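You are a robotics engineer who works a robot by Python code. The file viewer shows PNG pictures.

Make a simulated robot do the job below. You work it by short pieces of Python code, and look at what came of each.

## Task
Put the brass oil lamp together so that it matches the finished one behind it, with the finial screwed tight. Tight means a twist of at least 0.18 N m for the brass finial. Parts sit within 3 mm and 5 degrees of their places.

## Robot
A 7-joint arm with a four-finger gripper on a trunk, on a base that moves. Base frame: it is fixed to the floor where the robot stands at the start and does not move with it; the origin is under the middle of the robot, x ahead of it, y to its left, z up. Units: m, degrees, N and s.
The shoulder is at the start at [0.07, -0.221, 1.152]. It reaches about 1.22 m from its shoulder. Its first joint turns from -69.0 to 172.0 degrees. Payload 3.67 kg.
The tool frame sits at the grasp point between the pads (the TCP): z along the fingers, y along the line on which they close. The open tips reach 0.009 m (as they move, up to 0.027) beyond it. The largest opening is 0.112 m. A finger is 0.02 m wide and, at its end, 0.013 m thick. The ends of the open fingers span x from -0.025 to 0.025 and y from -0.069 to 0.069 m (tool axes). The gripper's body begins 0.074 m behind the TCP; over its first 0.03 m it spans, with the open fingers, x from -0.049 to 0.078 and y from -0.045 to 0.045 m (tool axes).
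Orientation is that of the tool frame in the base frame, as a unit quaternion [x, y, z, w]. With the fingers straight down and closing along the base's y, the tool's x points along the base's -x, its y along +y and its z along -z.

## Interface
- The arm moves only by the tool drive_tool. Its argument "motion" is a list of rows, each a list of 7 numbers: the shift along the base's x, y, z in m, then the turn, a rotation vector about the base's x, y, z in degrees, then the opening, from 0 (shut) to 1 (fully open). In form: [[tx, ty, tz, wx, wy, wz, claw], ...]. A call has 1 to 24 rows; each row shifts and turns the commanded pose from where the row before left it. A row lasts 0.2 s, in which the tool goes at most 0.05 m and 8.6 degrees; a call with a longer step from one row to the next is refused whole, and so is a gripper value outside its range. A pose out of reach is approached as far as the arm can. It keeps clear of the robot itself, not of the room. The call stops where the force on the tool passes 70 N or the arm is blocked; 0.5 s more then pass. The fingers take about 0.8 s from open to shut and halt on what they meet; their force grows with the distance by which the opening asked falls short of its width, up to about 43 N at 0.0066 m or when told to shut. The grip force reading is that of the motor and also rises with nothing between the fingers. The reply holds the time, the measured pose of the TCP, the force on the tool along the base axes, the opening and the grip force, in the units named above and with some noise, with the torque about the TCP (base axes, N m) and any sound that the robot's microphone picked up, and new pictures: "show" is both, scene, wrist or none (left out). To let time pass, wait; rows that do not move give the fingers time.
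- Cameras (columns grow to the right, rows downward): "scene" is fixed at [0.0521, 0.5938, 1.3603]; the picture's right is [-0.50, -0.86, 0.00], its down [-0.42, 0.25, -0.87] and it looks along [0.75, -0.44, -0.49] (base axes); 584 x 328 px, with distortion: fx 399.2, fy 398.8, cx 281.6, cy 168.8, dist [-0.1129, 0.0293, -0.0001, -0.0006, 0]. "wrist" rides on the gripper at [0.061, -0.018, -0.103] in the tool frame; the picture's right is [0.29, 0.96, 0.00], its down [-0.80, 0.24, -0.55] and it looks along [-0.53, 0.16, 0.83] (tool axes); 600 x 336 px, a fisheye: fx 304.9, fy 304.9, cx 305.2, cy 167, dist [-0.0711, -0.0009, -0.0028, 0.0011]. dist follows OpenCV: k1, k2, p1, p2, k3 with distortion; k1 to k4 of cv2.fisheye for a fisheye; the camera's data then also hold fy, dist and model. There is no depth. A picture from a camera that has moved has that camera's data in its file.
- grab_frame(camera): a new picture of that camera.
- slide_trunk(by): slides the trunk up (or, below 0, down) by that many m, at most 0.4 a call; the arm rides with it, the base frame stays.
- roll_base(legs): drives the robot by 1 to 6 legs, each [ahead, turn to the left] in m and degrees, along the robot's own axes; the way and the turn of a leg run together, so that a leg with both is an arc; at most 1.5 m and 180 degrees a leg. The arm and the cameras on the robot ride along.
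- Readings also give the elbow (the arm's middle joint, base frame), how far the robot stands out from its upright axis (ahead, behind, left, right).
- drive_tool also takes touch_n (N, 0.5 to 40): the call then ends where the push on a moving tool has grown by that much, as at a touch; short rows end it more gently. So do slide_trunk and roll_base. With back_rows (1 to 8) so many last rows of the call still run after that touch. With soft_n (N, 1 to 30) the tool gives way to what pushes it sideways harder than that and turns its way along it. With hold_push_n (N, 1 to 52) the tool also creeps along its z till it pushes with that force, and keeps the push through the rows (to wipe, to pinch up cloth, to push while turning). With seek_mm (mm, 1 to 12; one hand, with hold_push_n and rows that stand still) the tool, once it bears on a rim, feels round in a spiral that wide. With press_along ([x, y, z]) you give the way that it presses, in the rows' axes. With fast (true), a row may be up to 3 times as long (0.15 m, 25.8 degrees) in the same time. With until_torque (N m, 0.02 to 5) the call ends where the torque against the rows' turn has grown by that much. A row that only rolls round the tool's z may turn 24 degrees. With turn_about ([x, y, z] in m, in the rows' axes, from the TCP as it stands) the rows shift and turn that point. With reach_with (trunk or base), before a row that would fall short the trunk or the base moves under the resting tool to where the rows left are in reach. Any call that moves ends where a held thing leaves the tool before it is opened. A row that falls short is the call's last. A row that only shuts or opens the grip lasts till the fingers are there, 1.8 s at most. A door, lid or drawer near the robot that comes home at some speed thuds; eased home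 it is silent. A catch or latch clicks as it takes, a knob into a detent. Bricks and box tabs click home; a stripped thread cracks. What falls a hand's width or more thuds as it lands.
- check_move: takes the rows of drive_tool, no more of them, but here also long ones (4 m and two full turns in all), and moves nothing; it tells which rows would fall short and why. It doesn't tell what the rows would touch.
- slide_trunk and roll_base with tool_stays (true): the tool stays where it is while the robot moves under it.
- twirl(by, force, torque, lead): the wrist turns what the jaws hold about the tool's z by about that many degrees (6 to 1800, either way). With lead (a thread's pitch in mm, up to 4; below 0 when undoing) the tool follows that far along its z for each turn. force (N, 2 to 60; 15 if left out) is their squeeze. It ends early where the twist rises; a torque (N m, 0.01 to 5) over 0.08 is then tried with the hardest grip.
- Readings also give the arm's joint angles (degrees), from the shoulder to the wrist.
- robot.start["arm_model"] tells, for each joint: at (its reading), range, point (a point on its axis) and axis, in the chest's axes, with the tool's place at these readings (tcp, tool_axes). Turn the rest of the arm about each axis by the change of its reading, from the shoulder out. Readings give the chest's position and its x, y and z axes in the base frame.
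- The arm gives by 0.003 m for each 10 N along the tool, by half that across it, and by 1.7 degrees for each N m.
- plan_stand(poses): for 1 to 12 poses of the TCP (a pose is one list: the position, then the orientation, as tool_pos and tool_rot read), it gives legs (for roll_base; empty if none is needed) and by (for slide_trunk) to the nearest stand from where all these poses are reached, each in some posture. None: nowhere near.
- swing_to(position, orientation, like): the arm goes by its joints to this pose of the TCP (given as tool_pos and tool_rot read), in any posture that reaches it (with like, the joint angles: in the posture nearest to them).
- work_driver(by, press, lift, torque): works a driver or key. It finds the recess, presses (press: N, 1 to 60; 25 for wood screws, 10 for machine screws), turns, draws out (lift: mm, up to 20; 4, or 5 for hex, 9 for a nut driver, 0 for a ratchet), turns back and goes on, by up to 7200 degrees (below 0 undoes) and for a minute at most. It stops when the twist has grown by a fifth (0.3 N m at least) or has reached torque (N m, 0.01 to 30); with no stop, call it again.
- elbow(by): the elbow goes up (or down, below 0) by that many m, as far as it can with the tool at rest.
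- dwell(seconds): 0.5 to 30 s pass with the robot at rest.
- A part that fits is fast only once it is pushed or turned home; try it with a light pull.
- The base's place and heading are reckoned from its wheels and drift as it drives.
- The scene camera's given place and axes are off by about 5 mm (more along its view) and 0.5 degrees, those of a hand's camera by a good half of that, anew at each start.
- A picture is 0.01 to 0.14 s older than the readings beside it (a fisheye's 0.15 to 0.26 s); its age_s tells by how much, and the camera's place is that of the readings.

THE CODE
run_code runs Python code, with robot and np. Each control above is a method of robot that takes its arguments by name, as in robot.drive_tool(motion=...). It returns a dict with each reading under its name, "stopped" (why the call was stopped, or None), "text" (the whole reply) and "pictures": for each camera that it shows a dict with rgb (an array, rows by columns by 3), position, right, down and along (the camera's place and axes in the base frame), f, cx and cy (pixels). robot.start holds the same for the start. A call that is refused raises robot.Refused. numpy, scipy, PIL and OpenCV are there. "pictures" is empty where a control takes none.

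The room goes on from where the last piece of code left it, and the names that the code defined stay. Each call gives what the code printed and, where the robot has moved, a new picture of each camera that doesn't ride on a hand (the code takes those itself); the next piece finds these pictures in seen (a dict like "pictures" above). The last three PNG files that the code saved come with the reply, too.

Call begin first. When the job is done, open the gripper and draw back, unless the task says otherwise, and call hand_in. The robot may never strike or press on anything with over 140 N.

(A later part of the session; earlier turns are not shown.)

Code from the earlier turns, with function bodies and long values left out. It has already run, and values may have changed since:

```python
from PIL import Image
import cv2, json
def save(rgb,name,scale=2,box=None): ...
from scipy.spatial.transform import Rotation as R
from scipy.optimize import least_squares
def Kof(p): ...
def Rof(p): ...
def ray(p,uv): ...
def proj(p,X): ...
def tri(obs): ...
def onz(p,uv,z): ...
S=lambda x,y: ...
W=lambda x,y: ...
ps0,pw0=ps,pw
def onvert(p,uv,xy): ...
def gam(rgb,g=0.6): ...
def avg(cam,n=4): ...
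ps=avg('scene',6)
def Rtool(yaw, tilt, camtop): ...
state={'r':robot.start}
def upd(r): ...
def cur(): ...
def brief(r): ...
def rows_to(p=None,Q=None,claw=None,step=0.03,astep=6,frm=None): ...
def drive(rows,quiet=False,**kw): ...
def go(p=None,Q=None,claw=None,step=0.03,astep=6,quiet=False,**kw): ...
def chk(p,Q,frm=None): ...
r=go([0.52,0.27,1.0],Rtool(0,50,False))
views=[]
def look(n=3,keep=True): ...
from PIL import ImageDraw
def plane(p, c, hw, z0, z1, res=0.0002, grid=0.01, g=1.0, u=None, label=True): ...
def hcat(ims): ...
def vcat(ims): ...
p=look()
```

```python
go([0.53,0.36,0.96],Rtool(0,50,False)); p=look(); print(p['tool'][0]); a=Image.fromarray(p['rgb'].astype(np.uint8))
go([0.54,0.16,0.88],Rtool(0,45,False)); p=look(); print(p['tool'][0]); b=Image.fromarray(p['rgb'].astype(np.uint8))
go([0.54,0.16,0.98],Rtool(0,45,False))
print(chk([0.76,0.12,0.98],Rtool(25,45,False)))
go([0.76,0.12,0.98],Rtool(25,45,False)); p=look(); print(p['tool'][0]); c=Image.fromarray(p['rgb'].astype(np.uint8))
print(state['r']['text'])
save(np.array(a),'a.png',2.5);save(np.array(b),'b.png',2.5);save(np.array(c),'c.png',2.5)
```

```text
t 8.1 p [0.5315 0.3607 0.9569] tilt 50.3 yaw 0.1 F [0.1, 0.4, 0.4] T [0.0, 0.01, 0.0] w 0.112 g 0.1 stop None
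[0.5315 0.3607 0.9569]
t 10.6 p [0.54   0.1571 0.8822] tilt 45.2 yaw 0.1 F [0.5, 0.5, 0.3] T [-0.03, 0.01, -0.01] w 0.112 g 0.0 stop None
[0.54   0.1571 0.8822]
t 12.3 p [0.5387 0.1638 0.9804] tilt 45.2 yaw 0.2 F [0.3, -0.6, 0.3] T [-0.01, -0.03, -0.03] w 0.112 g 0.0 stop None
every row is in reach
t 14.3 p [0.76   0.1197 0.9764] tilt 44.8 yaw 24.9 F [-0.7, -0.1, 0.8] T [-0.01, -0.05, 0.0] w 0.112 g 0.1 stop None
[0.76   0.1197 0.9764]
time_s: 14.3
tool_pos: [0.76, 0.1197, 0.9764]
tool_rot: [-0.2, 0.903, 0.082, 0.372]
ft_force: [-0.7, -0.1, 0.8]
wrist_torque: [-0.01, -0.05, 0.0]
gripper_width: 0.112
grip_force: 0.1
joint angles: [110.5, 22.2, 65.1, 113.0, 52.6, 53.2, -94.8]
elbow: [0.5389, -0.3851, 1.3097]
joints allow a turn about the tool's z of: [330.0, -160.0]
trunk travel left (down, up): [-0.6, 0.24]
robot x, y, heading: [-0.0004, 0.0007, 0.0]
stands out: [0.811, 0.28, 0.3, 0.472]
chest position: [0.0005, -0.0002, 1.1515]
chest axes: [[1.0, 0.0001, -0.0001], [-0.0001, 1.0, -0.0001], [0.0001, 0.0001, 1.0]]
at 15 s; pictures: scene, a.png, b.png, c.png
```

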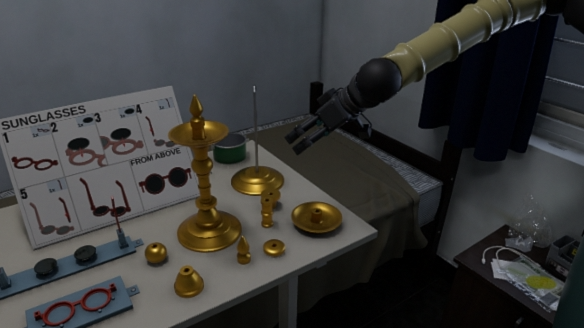

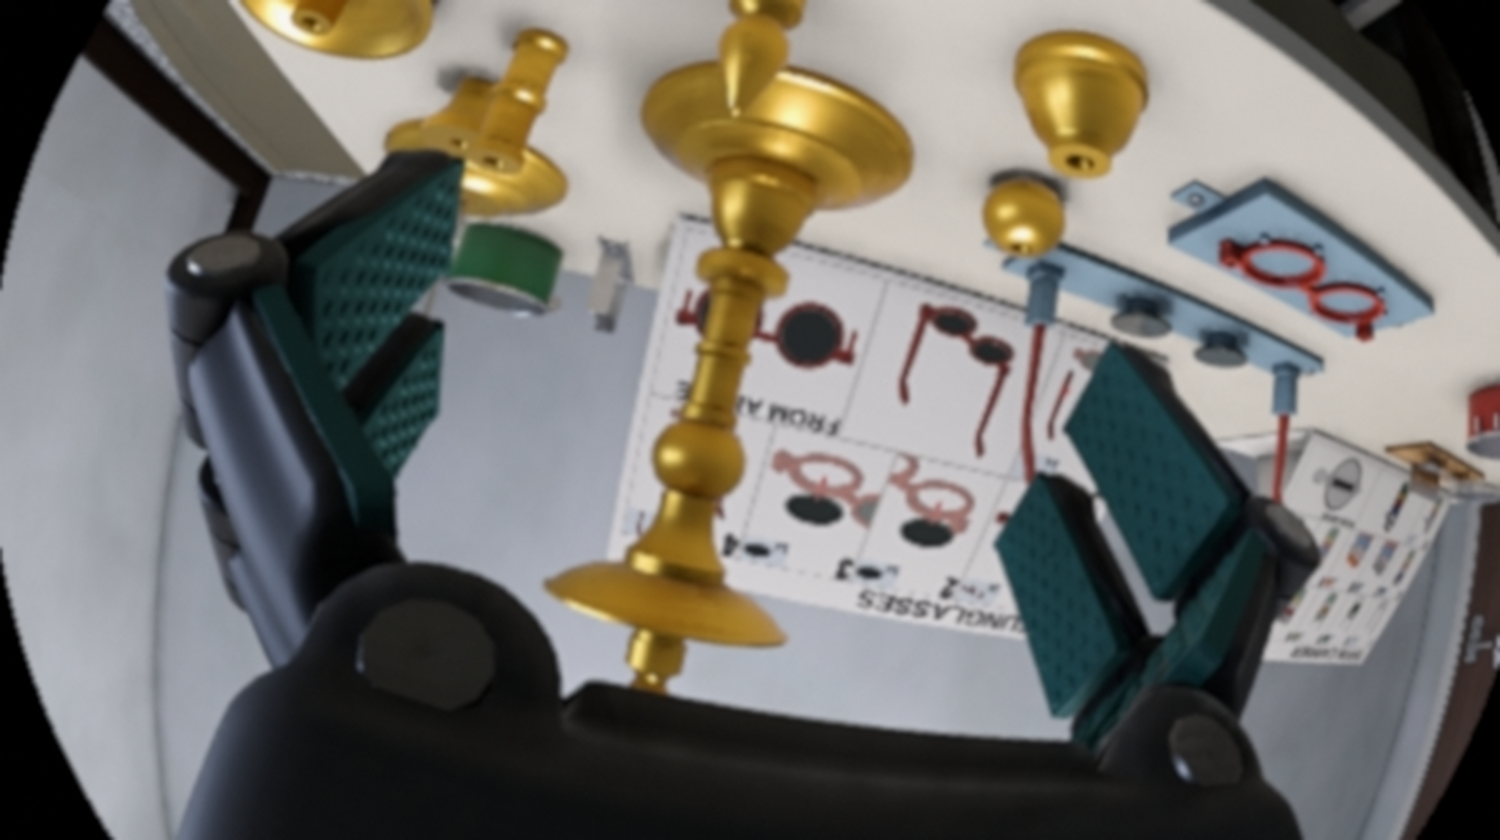

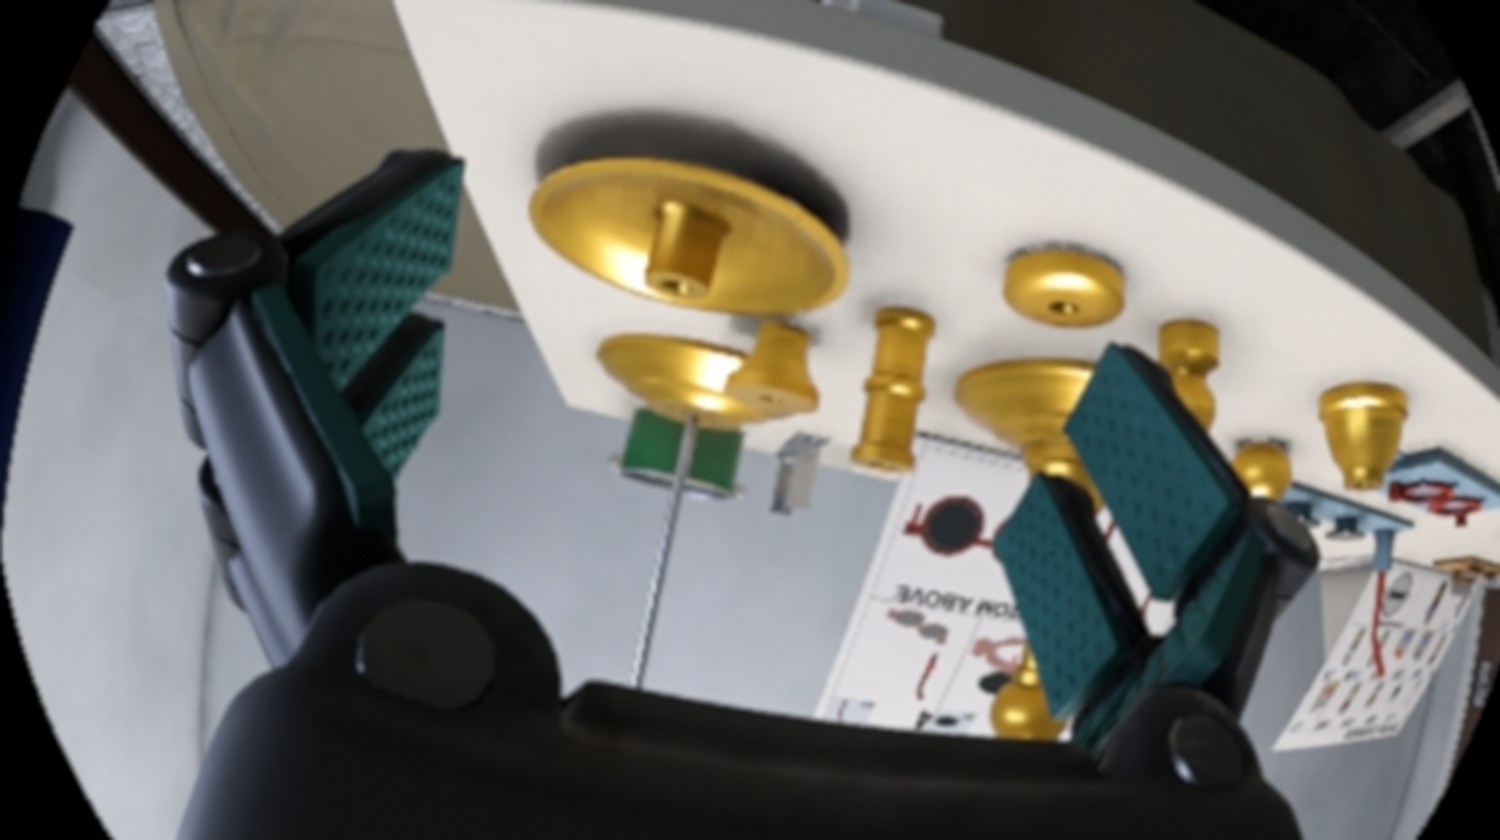

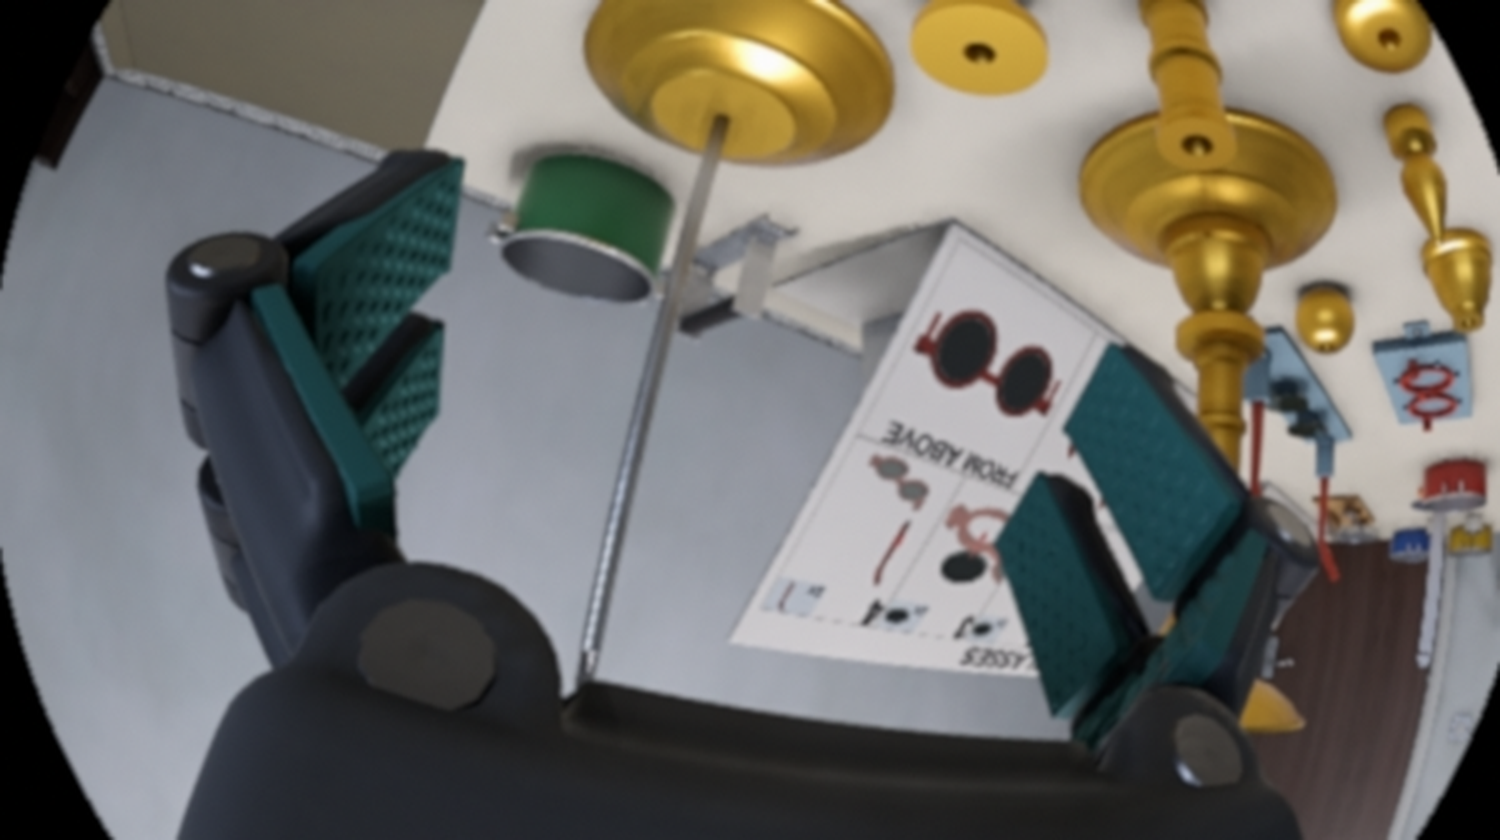

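```python
ims=[]
def hv(yaw): return np.array([np.cos(np.radians(yaw)),np.sin(np.radians(yaw)),0])
rod0=np.array([0.913,0.172,0])
go([0.78,0.12,1.07],Rtool(25,45,False))
for yaw in (25,50,0):
    P=rod0-0.065*hv(yaw)+[0,0,1.07]
    print(chk(P,Rtool(yaw,45,False)))
    go(P,Rtool(yaw,45,False)); p=look(); print(state['r']['elbow']); ims.append(Image.fromarray(p['rgb'].astype(np.uint8)))
for i,n in zip(ims,'abc'): save(np.array(i),n+'.png',2.5)
```

```text
t 16.1 p [0.7817 0.1197 1.0712] tilt 44.9 yaw 24.8 F [-0.3, 0.9, 0.3] T [-0.03, 0.0, -0.03] w 0.112 g 0.1 stop None
every row is in reach
t 17.2 p [0.8526 0.1445 1.0697] tilt 45.0 yaw 25.1 F [0.1, -0.7, 0.2] T [-0.01, 0.03, 0.0] w 0.112 g 0.1 stop None
[0.5334, -0.354, 1.3446]
every row is in reach
t 19.1 p [0.8715 0.1201 1.0708] tilt 45.2 yaw 49.6 F [0.3, 0.6, 0.6] T [0.0, 0.0, 0.01] w 0.112 g 0.1 stop None
[0.5327, -0.4094, 1.308]
every row is in reach
t 21.9 p [0.8483 0.1718 1.0708] tilt 44.9 yaw 0.4 F [-1.1, -0.1, -0.5] T [0.02, 0.0, 0.01] w 0.112 g 0.0 stop None
[0.5435, -0.2625, 1.3703]
at 22 s; pictures: scene, a.png, b.png, c.png
```

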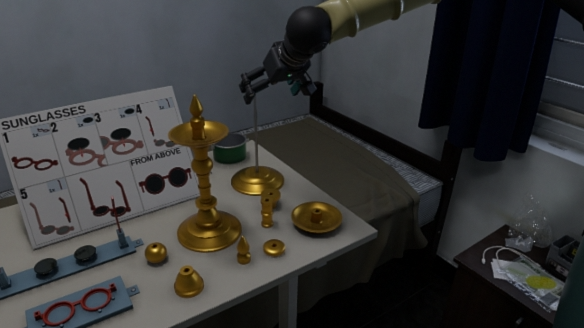

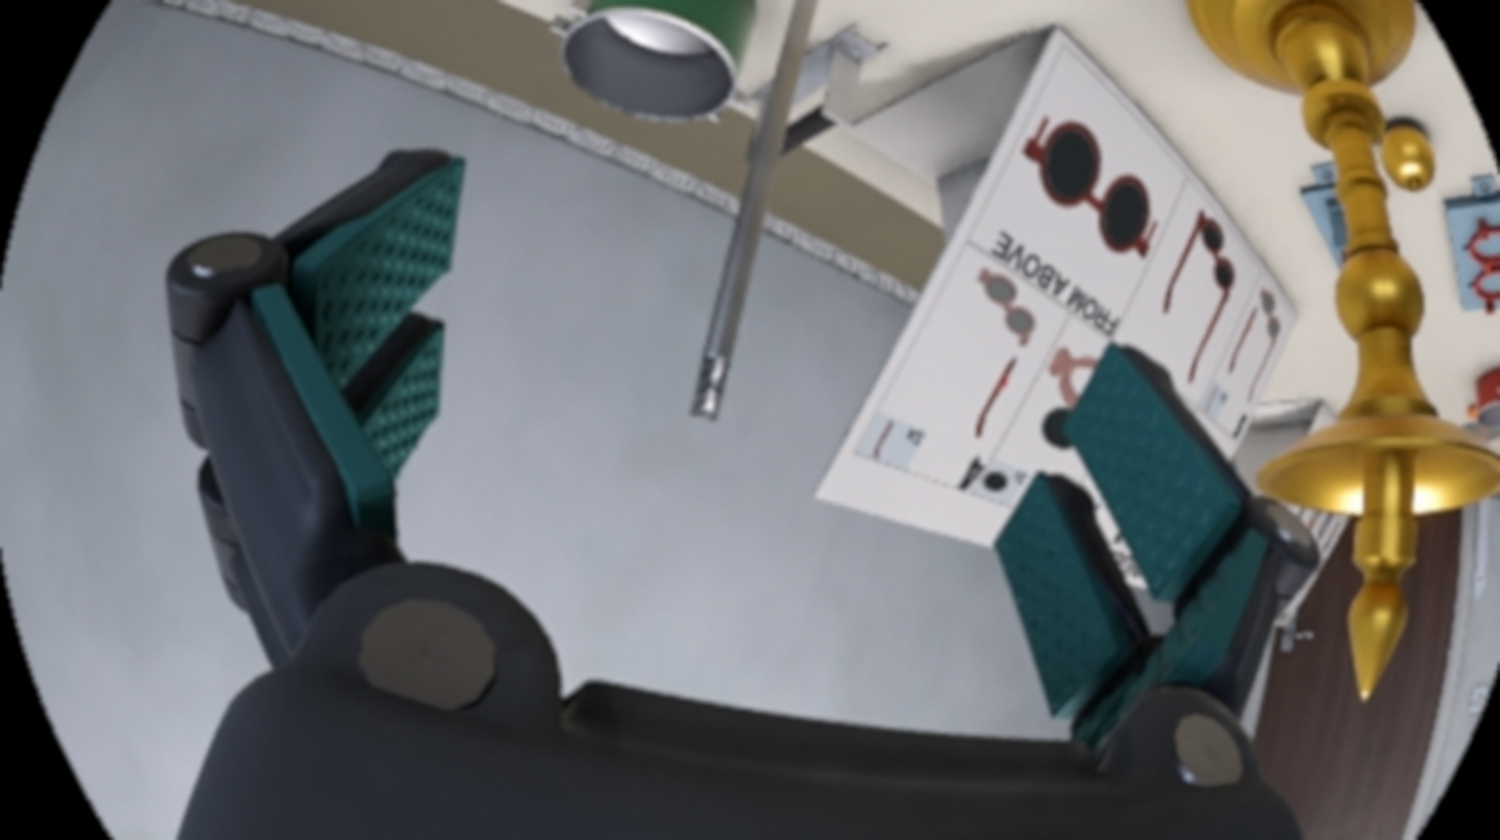

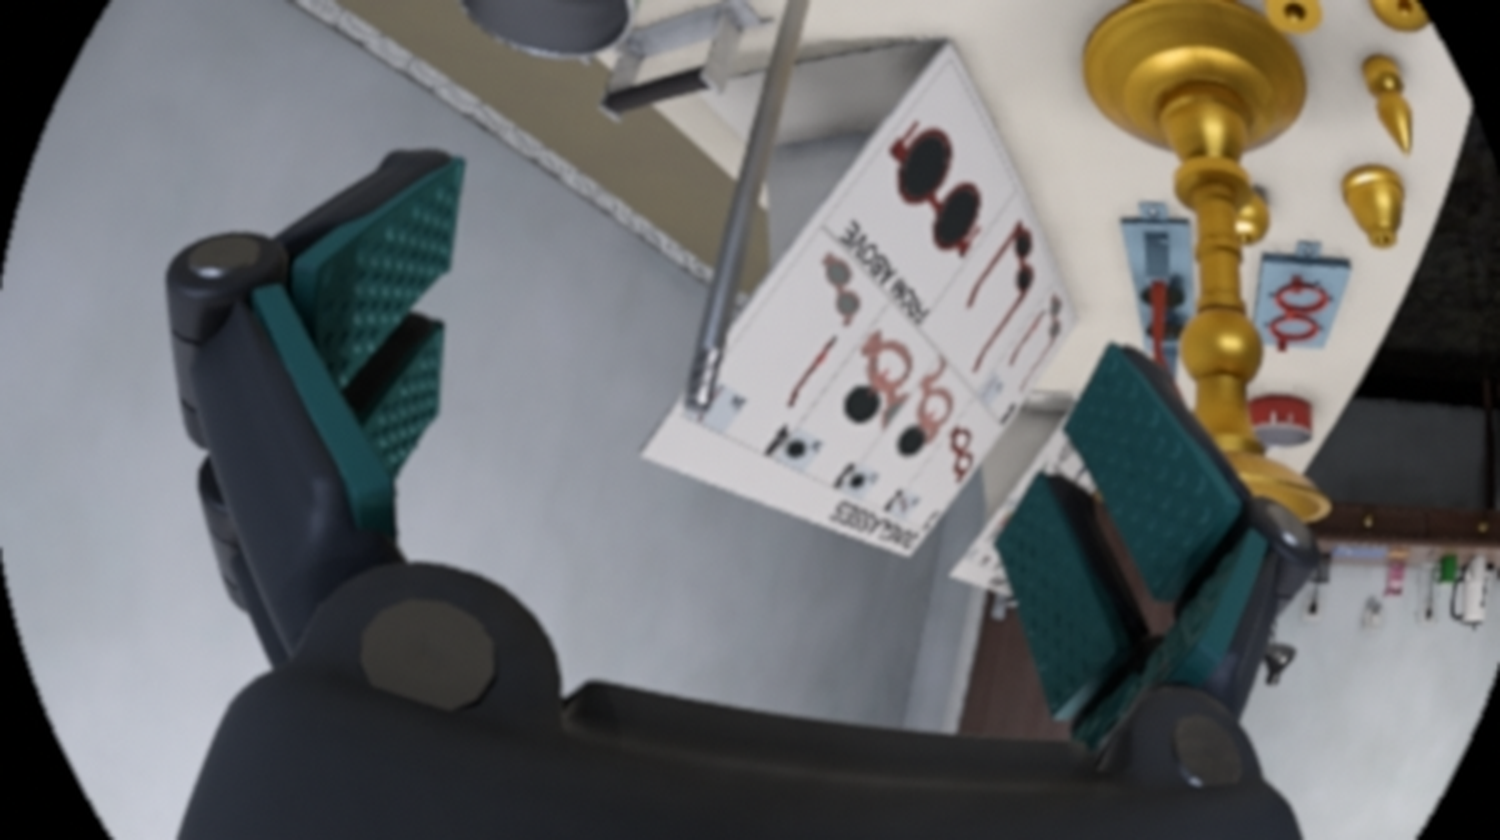

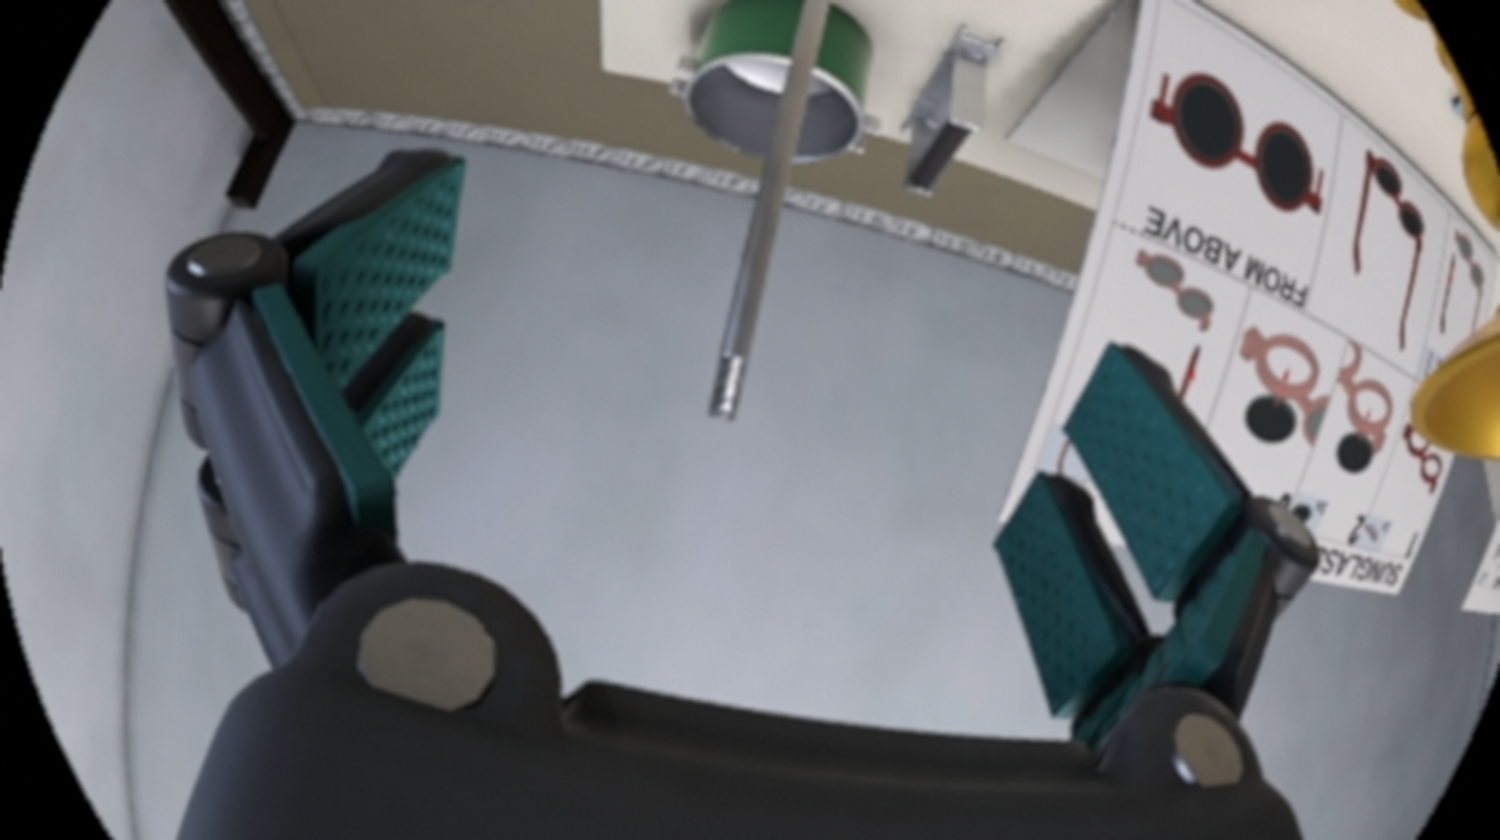

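```python
ims=[]
go([0.70,0.13,1.05],Rtool(0,30,False))
for P,yaw,t in (([0.68,0.15,0.93],0,0),([0.68,0.15,0.93],70,0),([0.60,0.25,0.93],30,0)):
    print(chk(P,Rtool(yaw,t,False)))
    go(P,Rtool(yaw,t,False)); p=look(); print(state['r']['elbow']); ims.append(Image.fromarray(p['rgb'].astype(np.uint8)))
for i,n in zip(ims,'abc'): save(np.array(i),n+'.png',2.5)
```

```text
t 24.0 p [0.6999 0.1317 1.0499] tilt 30.0 yaw -0.1 F [0.5, -0.8, -0.5] T [0.03, -0.05, 0.0] w 0.112 g 0.0 stop None
every row is in reach
code5:12: RuntimeWarning: invalid value encountered in arccos
  print('t',r['time_s'],'p',p,'tilt %.1f yaw %.1f'%(np.degrees(np.arccos(-z[2])),np.degrees(np.arctan2(z[1],z[0]))),'F',r['ft_force'],'T',r['wrist_torque'],'w',r['gripper_width'],'g',r['grip_force'],'stop',r['stopped'])
t 25.6 p [0.6798 0.1478 0.9288] tilt nan yaw 0.0 F [-0.4, 0.2, 0.0] T [-0.01, -0.03, 0.01] w 0.112 g 0.1 stop None
[0.5695, -0.3012, 1.2785]
every row is in reach
t 28.9 p [0.681  0.1509 0.9325] tilt 0.3 yaw -118.5 F [-0.3, 0.0, -0.1] T [-0.02, -0.01, -0.01] w 0.112 g 0.0 stop None
[0.5718, -0.3068, 1.2468]
every row is in reach
t 31.1 p [0.5964 0.2509 0.9286] tilt 0.3 yaw -30.0 F [0.8, 1.2, -1.1] T [-0.03, 0.03, 0.02] w 0.112 g 0.1 stop None
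[0.5761, -0.2108, 1.2709]
at 32 s; pictures: scene, a.png, b.png, c.png
```

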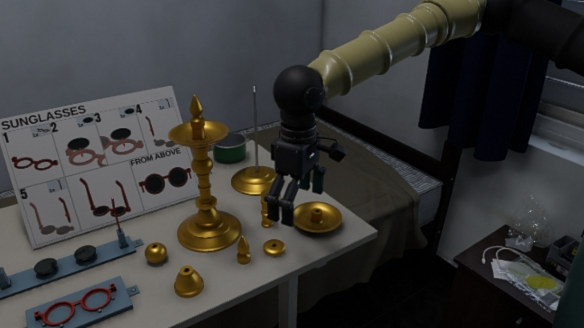

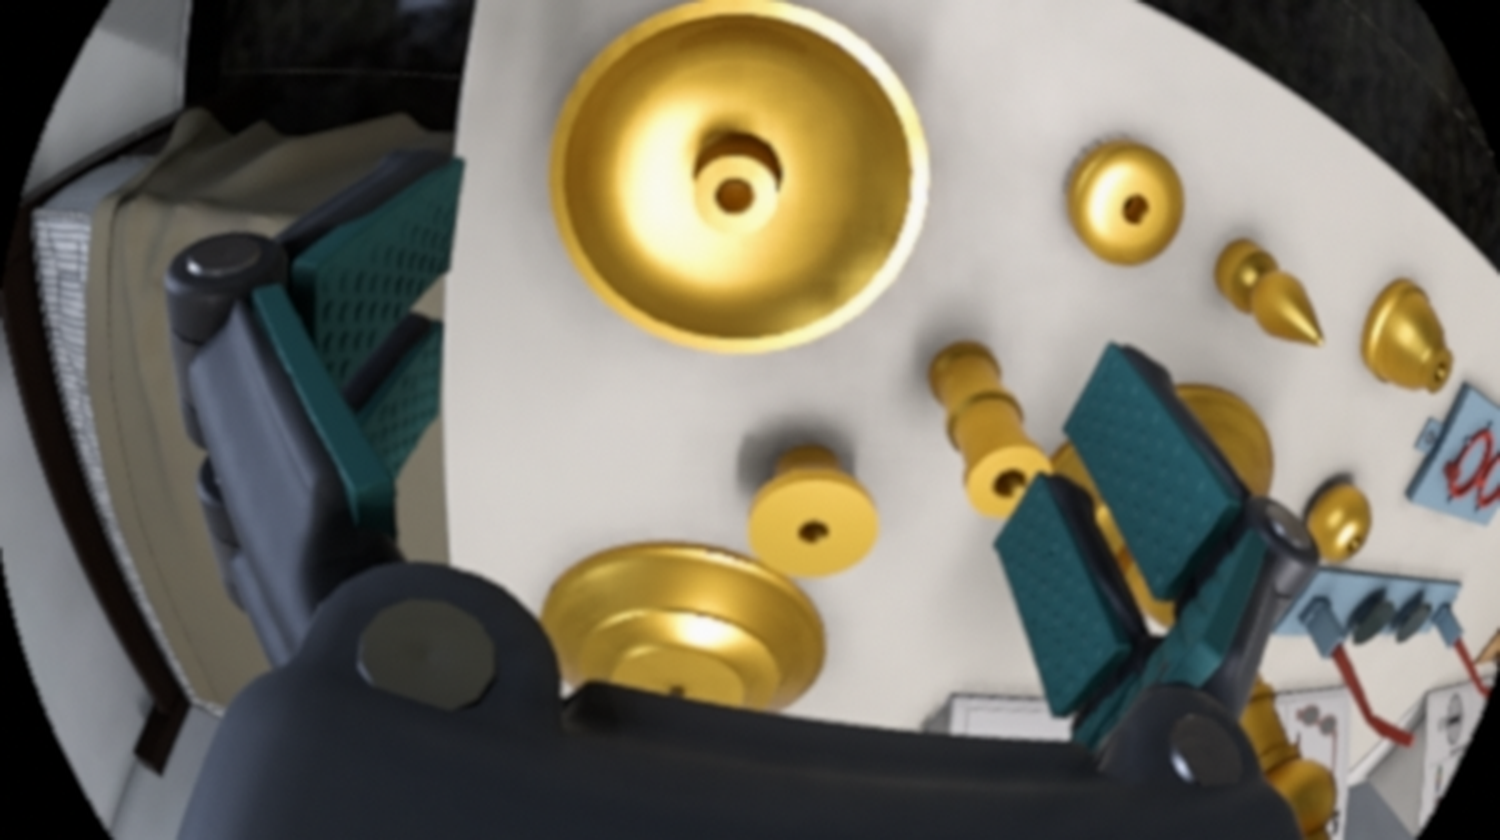

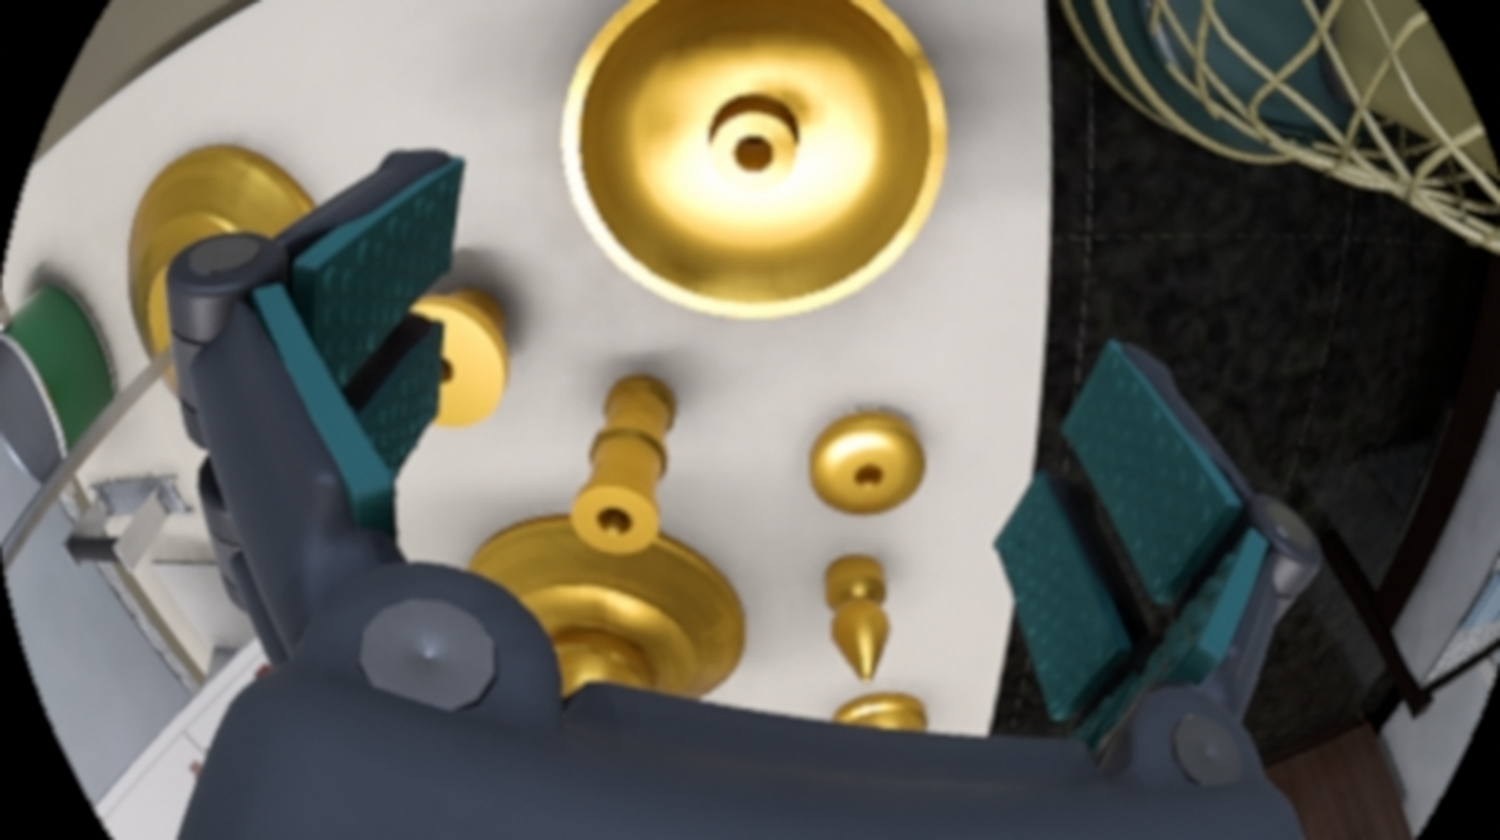

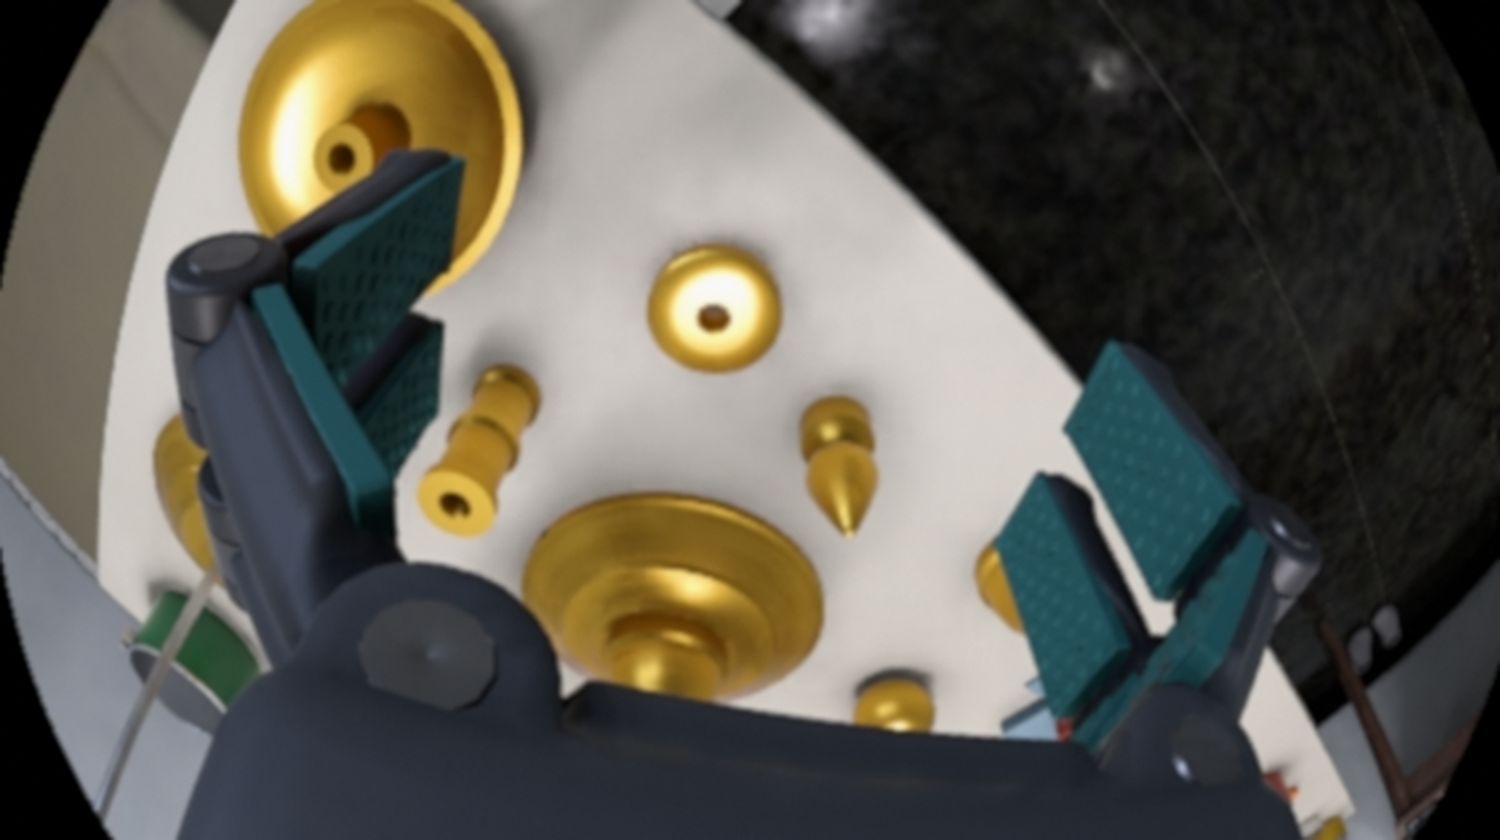

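```python
def brief(r):
    p,Q=np.array(r['tool_pos']),R.from_quat(r['tool_rot'])
    M=Q.as_matrix(); z=M[:,2]; y=M[:,1]
    yaw=np.degrees(np.arctan2(-y[0],y[1])); h=hv(yaw)
    print('t',r['time_s'],'p',p,'tilt %.1f yaw %.1f roll %.1f'%(np.degrees(np.arctan2(z@h,-z[2])),yaw,np.degrees(np.arcsin(y[2]))),'F',r['ft_force'],'T',r['wrist_torque'],'w',r['gripper_width'],'g',r['grip_force'],'stop',r['stopped'])
obs={0:dict(bell=(975,492),ball=(946,599),disc=(686,414),spindle=(606,555),flare=(545,568),dish=(478,427),finial=(790,494)),
1:dict(bell=(1218,177),spindle=(699,141),flare=(630,124),finial=(969,114),reftip=(819,710),rodtip=(503,517),lensA=(849,302),rodfoot=(594,185),cardT=(716,541)),
2:dict(disc=(774,182),finial=(945,392),flare=(561,302),cardT=(683,668)),
3:dict(disc=(418,108),finial=(565,292),bell=(986,321),dish=(178,159),lensB=(740,432)),
4:dict(bell=(1080,161),spindle=(492,162),flare=(460,144),dish=(311,21),finial=(735,113),lensB=(809,335)),
5:dict(dish=(678,287),disc=(1066,308),flare=(770,398),lensA=(951,525)),
6:dict(flare=(980,53),spindle=(1197,146),disc=(1389,39),rodfoot=(721,119),lensA=(964,349),lensB=(1024,381),cardT=(730,641)),
7:dict(rodtip=(704,417),reftip=(1365,701),lensA=(1070,164),lensB=(1125,214),cardT=(815,496)),
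8:dict(lensA=(925,166),lensB=(957,216),cardT=(641,455),finial=(1409,153),spindle=(1295,11)),
9:dict(rodtip=(721,418),lensA=(1208,120),lensB=(1285,167)),
10:dict(dish=(734,195),disc=(1135,209),flare=(814,531),spindle=(1010,484),finial=(1323,345),bell=(1441,372)),
11:dict(dish=(754,153),disc=(869,475),spindle=(615,521),finial=(867,681)),
12:dict(dish=(342,158),disc=(714,317),spindle=(455,505),finial=(850,537))}
S2=lambda x,y:(160+(x+0.5)/8-0.5,85+(y+0.5)/8-0.5)
sobs=dict(bell=S(333,1000),ball=S(173,880),disc=S2(913,1283),spindle=S2(855,920),flare=S2(887,870),dish=S(986,705),finial=S2(660,1207),reftip=S2(276,72),rodtip=S2(754,8),rodfoot=S2(777,693),lensB=S2(141,737),cardT=S2(98,8))
names=sorted({k for o in obs.values() for k in o})
def corr(p,c):
    q=dict(p); M=Rof(p); q['position']=np.array(p['position'])+M@c[:3]
    M2=M@R.from_rotvec(c[3:6]).as_matrix(); q['right'],q['down'],q['along']=M2.T
    return q
X0=[]
for n in names:
    L=[(views[i],W(*o[n])) for i,o in obs.items() if n in o]+([(ps,sobs[n])] if n in sobs else [])
    X0.append(tri(L)[0])
def res(v,show=False):
    cw,cs=v[:6],v[6:12]; X=dict(zip(names,v[12:].reshape(-1,3))); out=[]
    for i,o in obs.items():
        q=corr(views[i],cw); e=proj(q,[X[n] for n in o])-np.array([W(*o[n]) for n in o]); out+=list(e.ravel()/0.5)
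        if show: print(i,{n:tuple(np.round(a,1).tolist()) for n,a in zip(o,e)})
    q=corr(ps,cs); e=proj(q,[X[n] for n in sobs])-np.array(list(sobs.values())); out+=list(e.ravel()/0.4)
    if show: print('s',{n:tuple(np.round(a,1).tolist()) for n,a in zip(sobs,e)})
    return np.r_[out,cw[:3]/0.003,cw[3:]/0.006,cs[:3]/0.007,cs[3:]/0.01]
sol=least_squares(res,np.r_[np.zeros(12),np.ravel(X0)],loss='soft_l1',x_scale=0.001)
res(sol.x,True); CW,CS=sol.x[:6],sol.x[6:12]; XP=dict(zip(names,sol.x[12:].reshape(-1,3)))
sd=np.sqrt(np.diag(np.linalg.inv(sol.jac.T@sol.jac)))
print(CW,sd[:6]);print(CS,sd[6:12])
for (n,x),s_ in zip(XP.items(),sd[12:].reshape(-1,3)): print(n,x,s_)
```

```text
0 {'bell': (0.1, 0.0), 'ball': (0.0, 0.1), 'disc': (0.7, 0.4), 'spindle': (0.6, 0.8), 'flare': (0.7, 0.7), 'dish': (0.5, 0.2), 'finial': (0.1, -0.6)}
1 {'bell': (1.0, -0.1), 'spindle': (0.9, 0.4), 'flare': (0.3, -0.3), 'finial': (0.7, 1.9), 'reftip': (-0.0, 2.2), 'rodtip': (0.6, 0.0), 'lensA': (0.3, 0.8), 'rodfoot': (0.2, -0.1), 'cardT': (-0.1, -0.3)}
2 {'disc': (0.7, -0.0), 'finial': (0.2, -0.3), 'flare': (0.0, 0.1), 'cardT': (0.4, -0.0)}
3 {'disc': (-2.2, -0.1), 'finial': (-1.4, 0.6), 'bell': (-1.3, 0.5), 'dish': (-1.8, 0.4), 'lensB': (-1.2, 0.4)}
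4 {'bell': (0.6, -0.6), 'spindle': (-0.1, 0.1), 'flare': (-1.2, -0.8), 'dish': (-1.2, -0.0), 'finial': (0.0, 0.5), 'lensB': (-0.1, 0.1)}
5 {'dish': (-1.1, -0.9), 'disc': (-0.9, -0.2), 'flare': (-0.4, 0.1), 'lensA': (-0.2, 0.1)}
6 {'flare': (0.1, -0.1), 'spindle': (0.3, -0.1), 'disc': (0.2, -0.0), 'rodfoot': (-0.1, 0.2), 'lensA': (-0.0, -0.2), 'lensB': (-0.2, -0.1), 'cardT': (-0.5, -0.1)}
7 {'rodtip': (0.2, -1.1), 'reftip': (-0.2, -0.2), 'lensA': (0.3, -0.7), 'lensB': (0.2, -0.6), 'cardT': (0.2, -0.2)}
8 {'lensA': (-0.2, -0.1), 'lensB': (-0.0, 0.1), 'cardT': (0.1, 0.4), 'finial': (-0.8, 0.9), 'spindle': (0.3, 0.1)}
9 {'rodtip': (-0.2, 0.6), 'lensA': (-0.0, 0.2), 'lensB': (-0.0, 0.1)}
10 {'dish': (1.8, 0.4), 'disc': (0.3, 0.4), 'flare': (0.0, 0.3), 'spindle': (-0.0, -0.2), 'finial': (-0.9, -0.2), 'bell': (-1.9, 0.1)}
11 {'dish': (-0.6, 0.1), 'disc': (-0.6, -0.8), 'spindle': (-0.9, -1.0), 'finial': (-1.1, -0.6)}
12 {'dish': (0.6, -0.6), 'disc': (0.7, -0.2), 'spindle': (0.0, -0.1), 'finial': (0.4, -0.9)}
s {'bell': (-0.1, -0.0), 'ball': (0.0, 0.0), 'disc': (0.1, -0.4), 'spindle': (0.1, -0.1), 'flare': (-0.0, 0.1), 'dish': (-0.3, 0.1), 'finial': (0.0, -0.1), 'reftip': (0.1, 0.2), 'rodtip': (0.1, -0.2), 'rodfoot': (0.3, 0.1), 'lensB': (-21.9, 6.5), 'cardT': (0.1, -0.3)}
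[-0.0007 -0.002   0.0004 -0.0019  0.0024  0.0043] [0.0007 0.0006 0.0004 0.0013 0.0015 0.001 ]
[ 0.0003 -0.0015 -0.0039  0.0005 -0.0081 -0.0023] [0.0032 0.0031 0.0021 0.0033 0.0035 0.0024]
ball [0.7456 0.5097 0.8133] [0.0021 0.001  0.0019]
bell [0.6311 0.4752 0.8242] [0.0009 0.0008 0.0008]
cardT [1.0761 0.3434 1.0461] [0.001  0.0009 0.0008]
disc [0.6442 0.2764 0.7947] [0.0005 0.0005 0.0006]
dish [0.6809 0.1404 0.8144] [0.0005 0.0005 0.0008]
finial [0.6487 0.3472 0.8454] [0.0005 0.0005 0.0006]
flare [0.7965 0.202  0.8183] [0.0006 0.0005 0.0007]
lensA [0.9548 0.3881 0.8413] [0.0008 0.0009 0.001 ]
lensB [0.9509 0.4502 0.8417] [0.0008 0.001  0.0009]
reftip [0.7765 0.3757 1.1148] [0.0007 0.0008 0.0008]
rodfoot [0.9255 0.1752 0.8107] [0.0016 0.0008 0.0012]
rodtip [0.9251 0.1754 1.0588] [0.001  0.0006 0.0007]
spindle [0.7336 0.2455 0.851 ] [0.0004 0.0005 0.0006]
at 32 s; pictures: none, as the robot has not moved
```

```python
sobs['lensA']=sobs.pop('lensB')
sol=least_squares(res,sol.x,loss='soft_l1',x_scale=0.001)
CW,CS=sol.x[:6],sol.x[6:12]; XP=dict(zip(names,sol.x[12:].reshape(-1,3)))
print(CW,CS)
for n,x in XP.items(): print(n,x)
cw=lambda p:corr(p,CW); cs=lambda p:corr(p,CS)
hcat([plane(cw(views[i]),XP['reftip'],0.07,0.77,1.125,res=0.0003) for i in (1,4,3)]).save('a.png')
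vcat([hcat([plane(cw(views[i]),XP[n],0.035,0.765,0.865,res=0.0002) for n,i in (('bell',3),('ball',4),('disc',2),('spindle',5))]),
 hcat([plane(cw(views[5]),XP['flare'],0.035,0.765,0.865),plane(cw(views[5]),XP['dish'],0.07,0.765,0.865),plane(cw(views[2]),XP['finial'],0.035,0.765,0.865)])]).save('b.png')
```

```text
[-0.0008 -0.002   0.0004 -0.0018  0.0024  0.0043] [-0.0026  0.0005 -0.0024  0.0028 -0.0046 -0.0015]
ball [0.7446 0.509  0.8143]
bell [0.6311 0.475  0.8244]
cardT [1.0754 0.3428 1.0462]
disc [0.6442 0.2764 0.7947]
dish [0.6809 0.1404 0.8145]
finial [0.6488 0.3471 0.8454]
flare [0.7964 0.2019 0.8184]
lensA [0.9554 0.3887 0.841 ]
lensB [0.9516 0.4514 0.8409]
reftip [0.7764 0.3756 1.1146]
rodfoot [0.9249 0.1749 0.8111]
rodtip [0.9247 0.1752 1.0588]
spindle [0.7336 0.2454 0.851 ]
at 32 s; pictures: a.png, b.png
```

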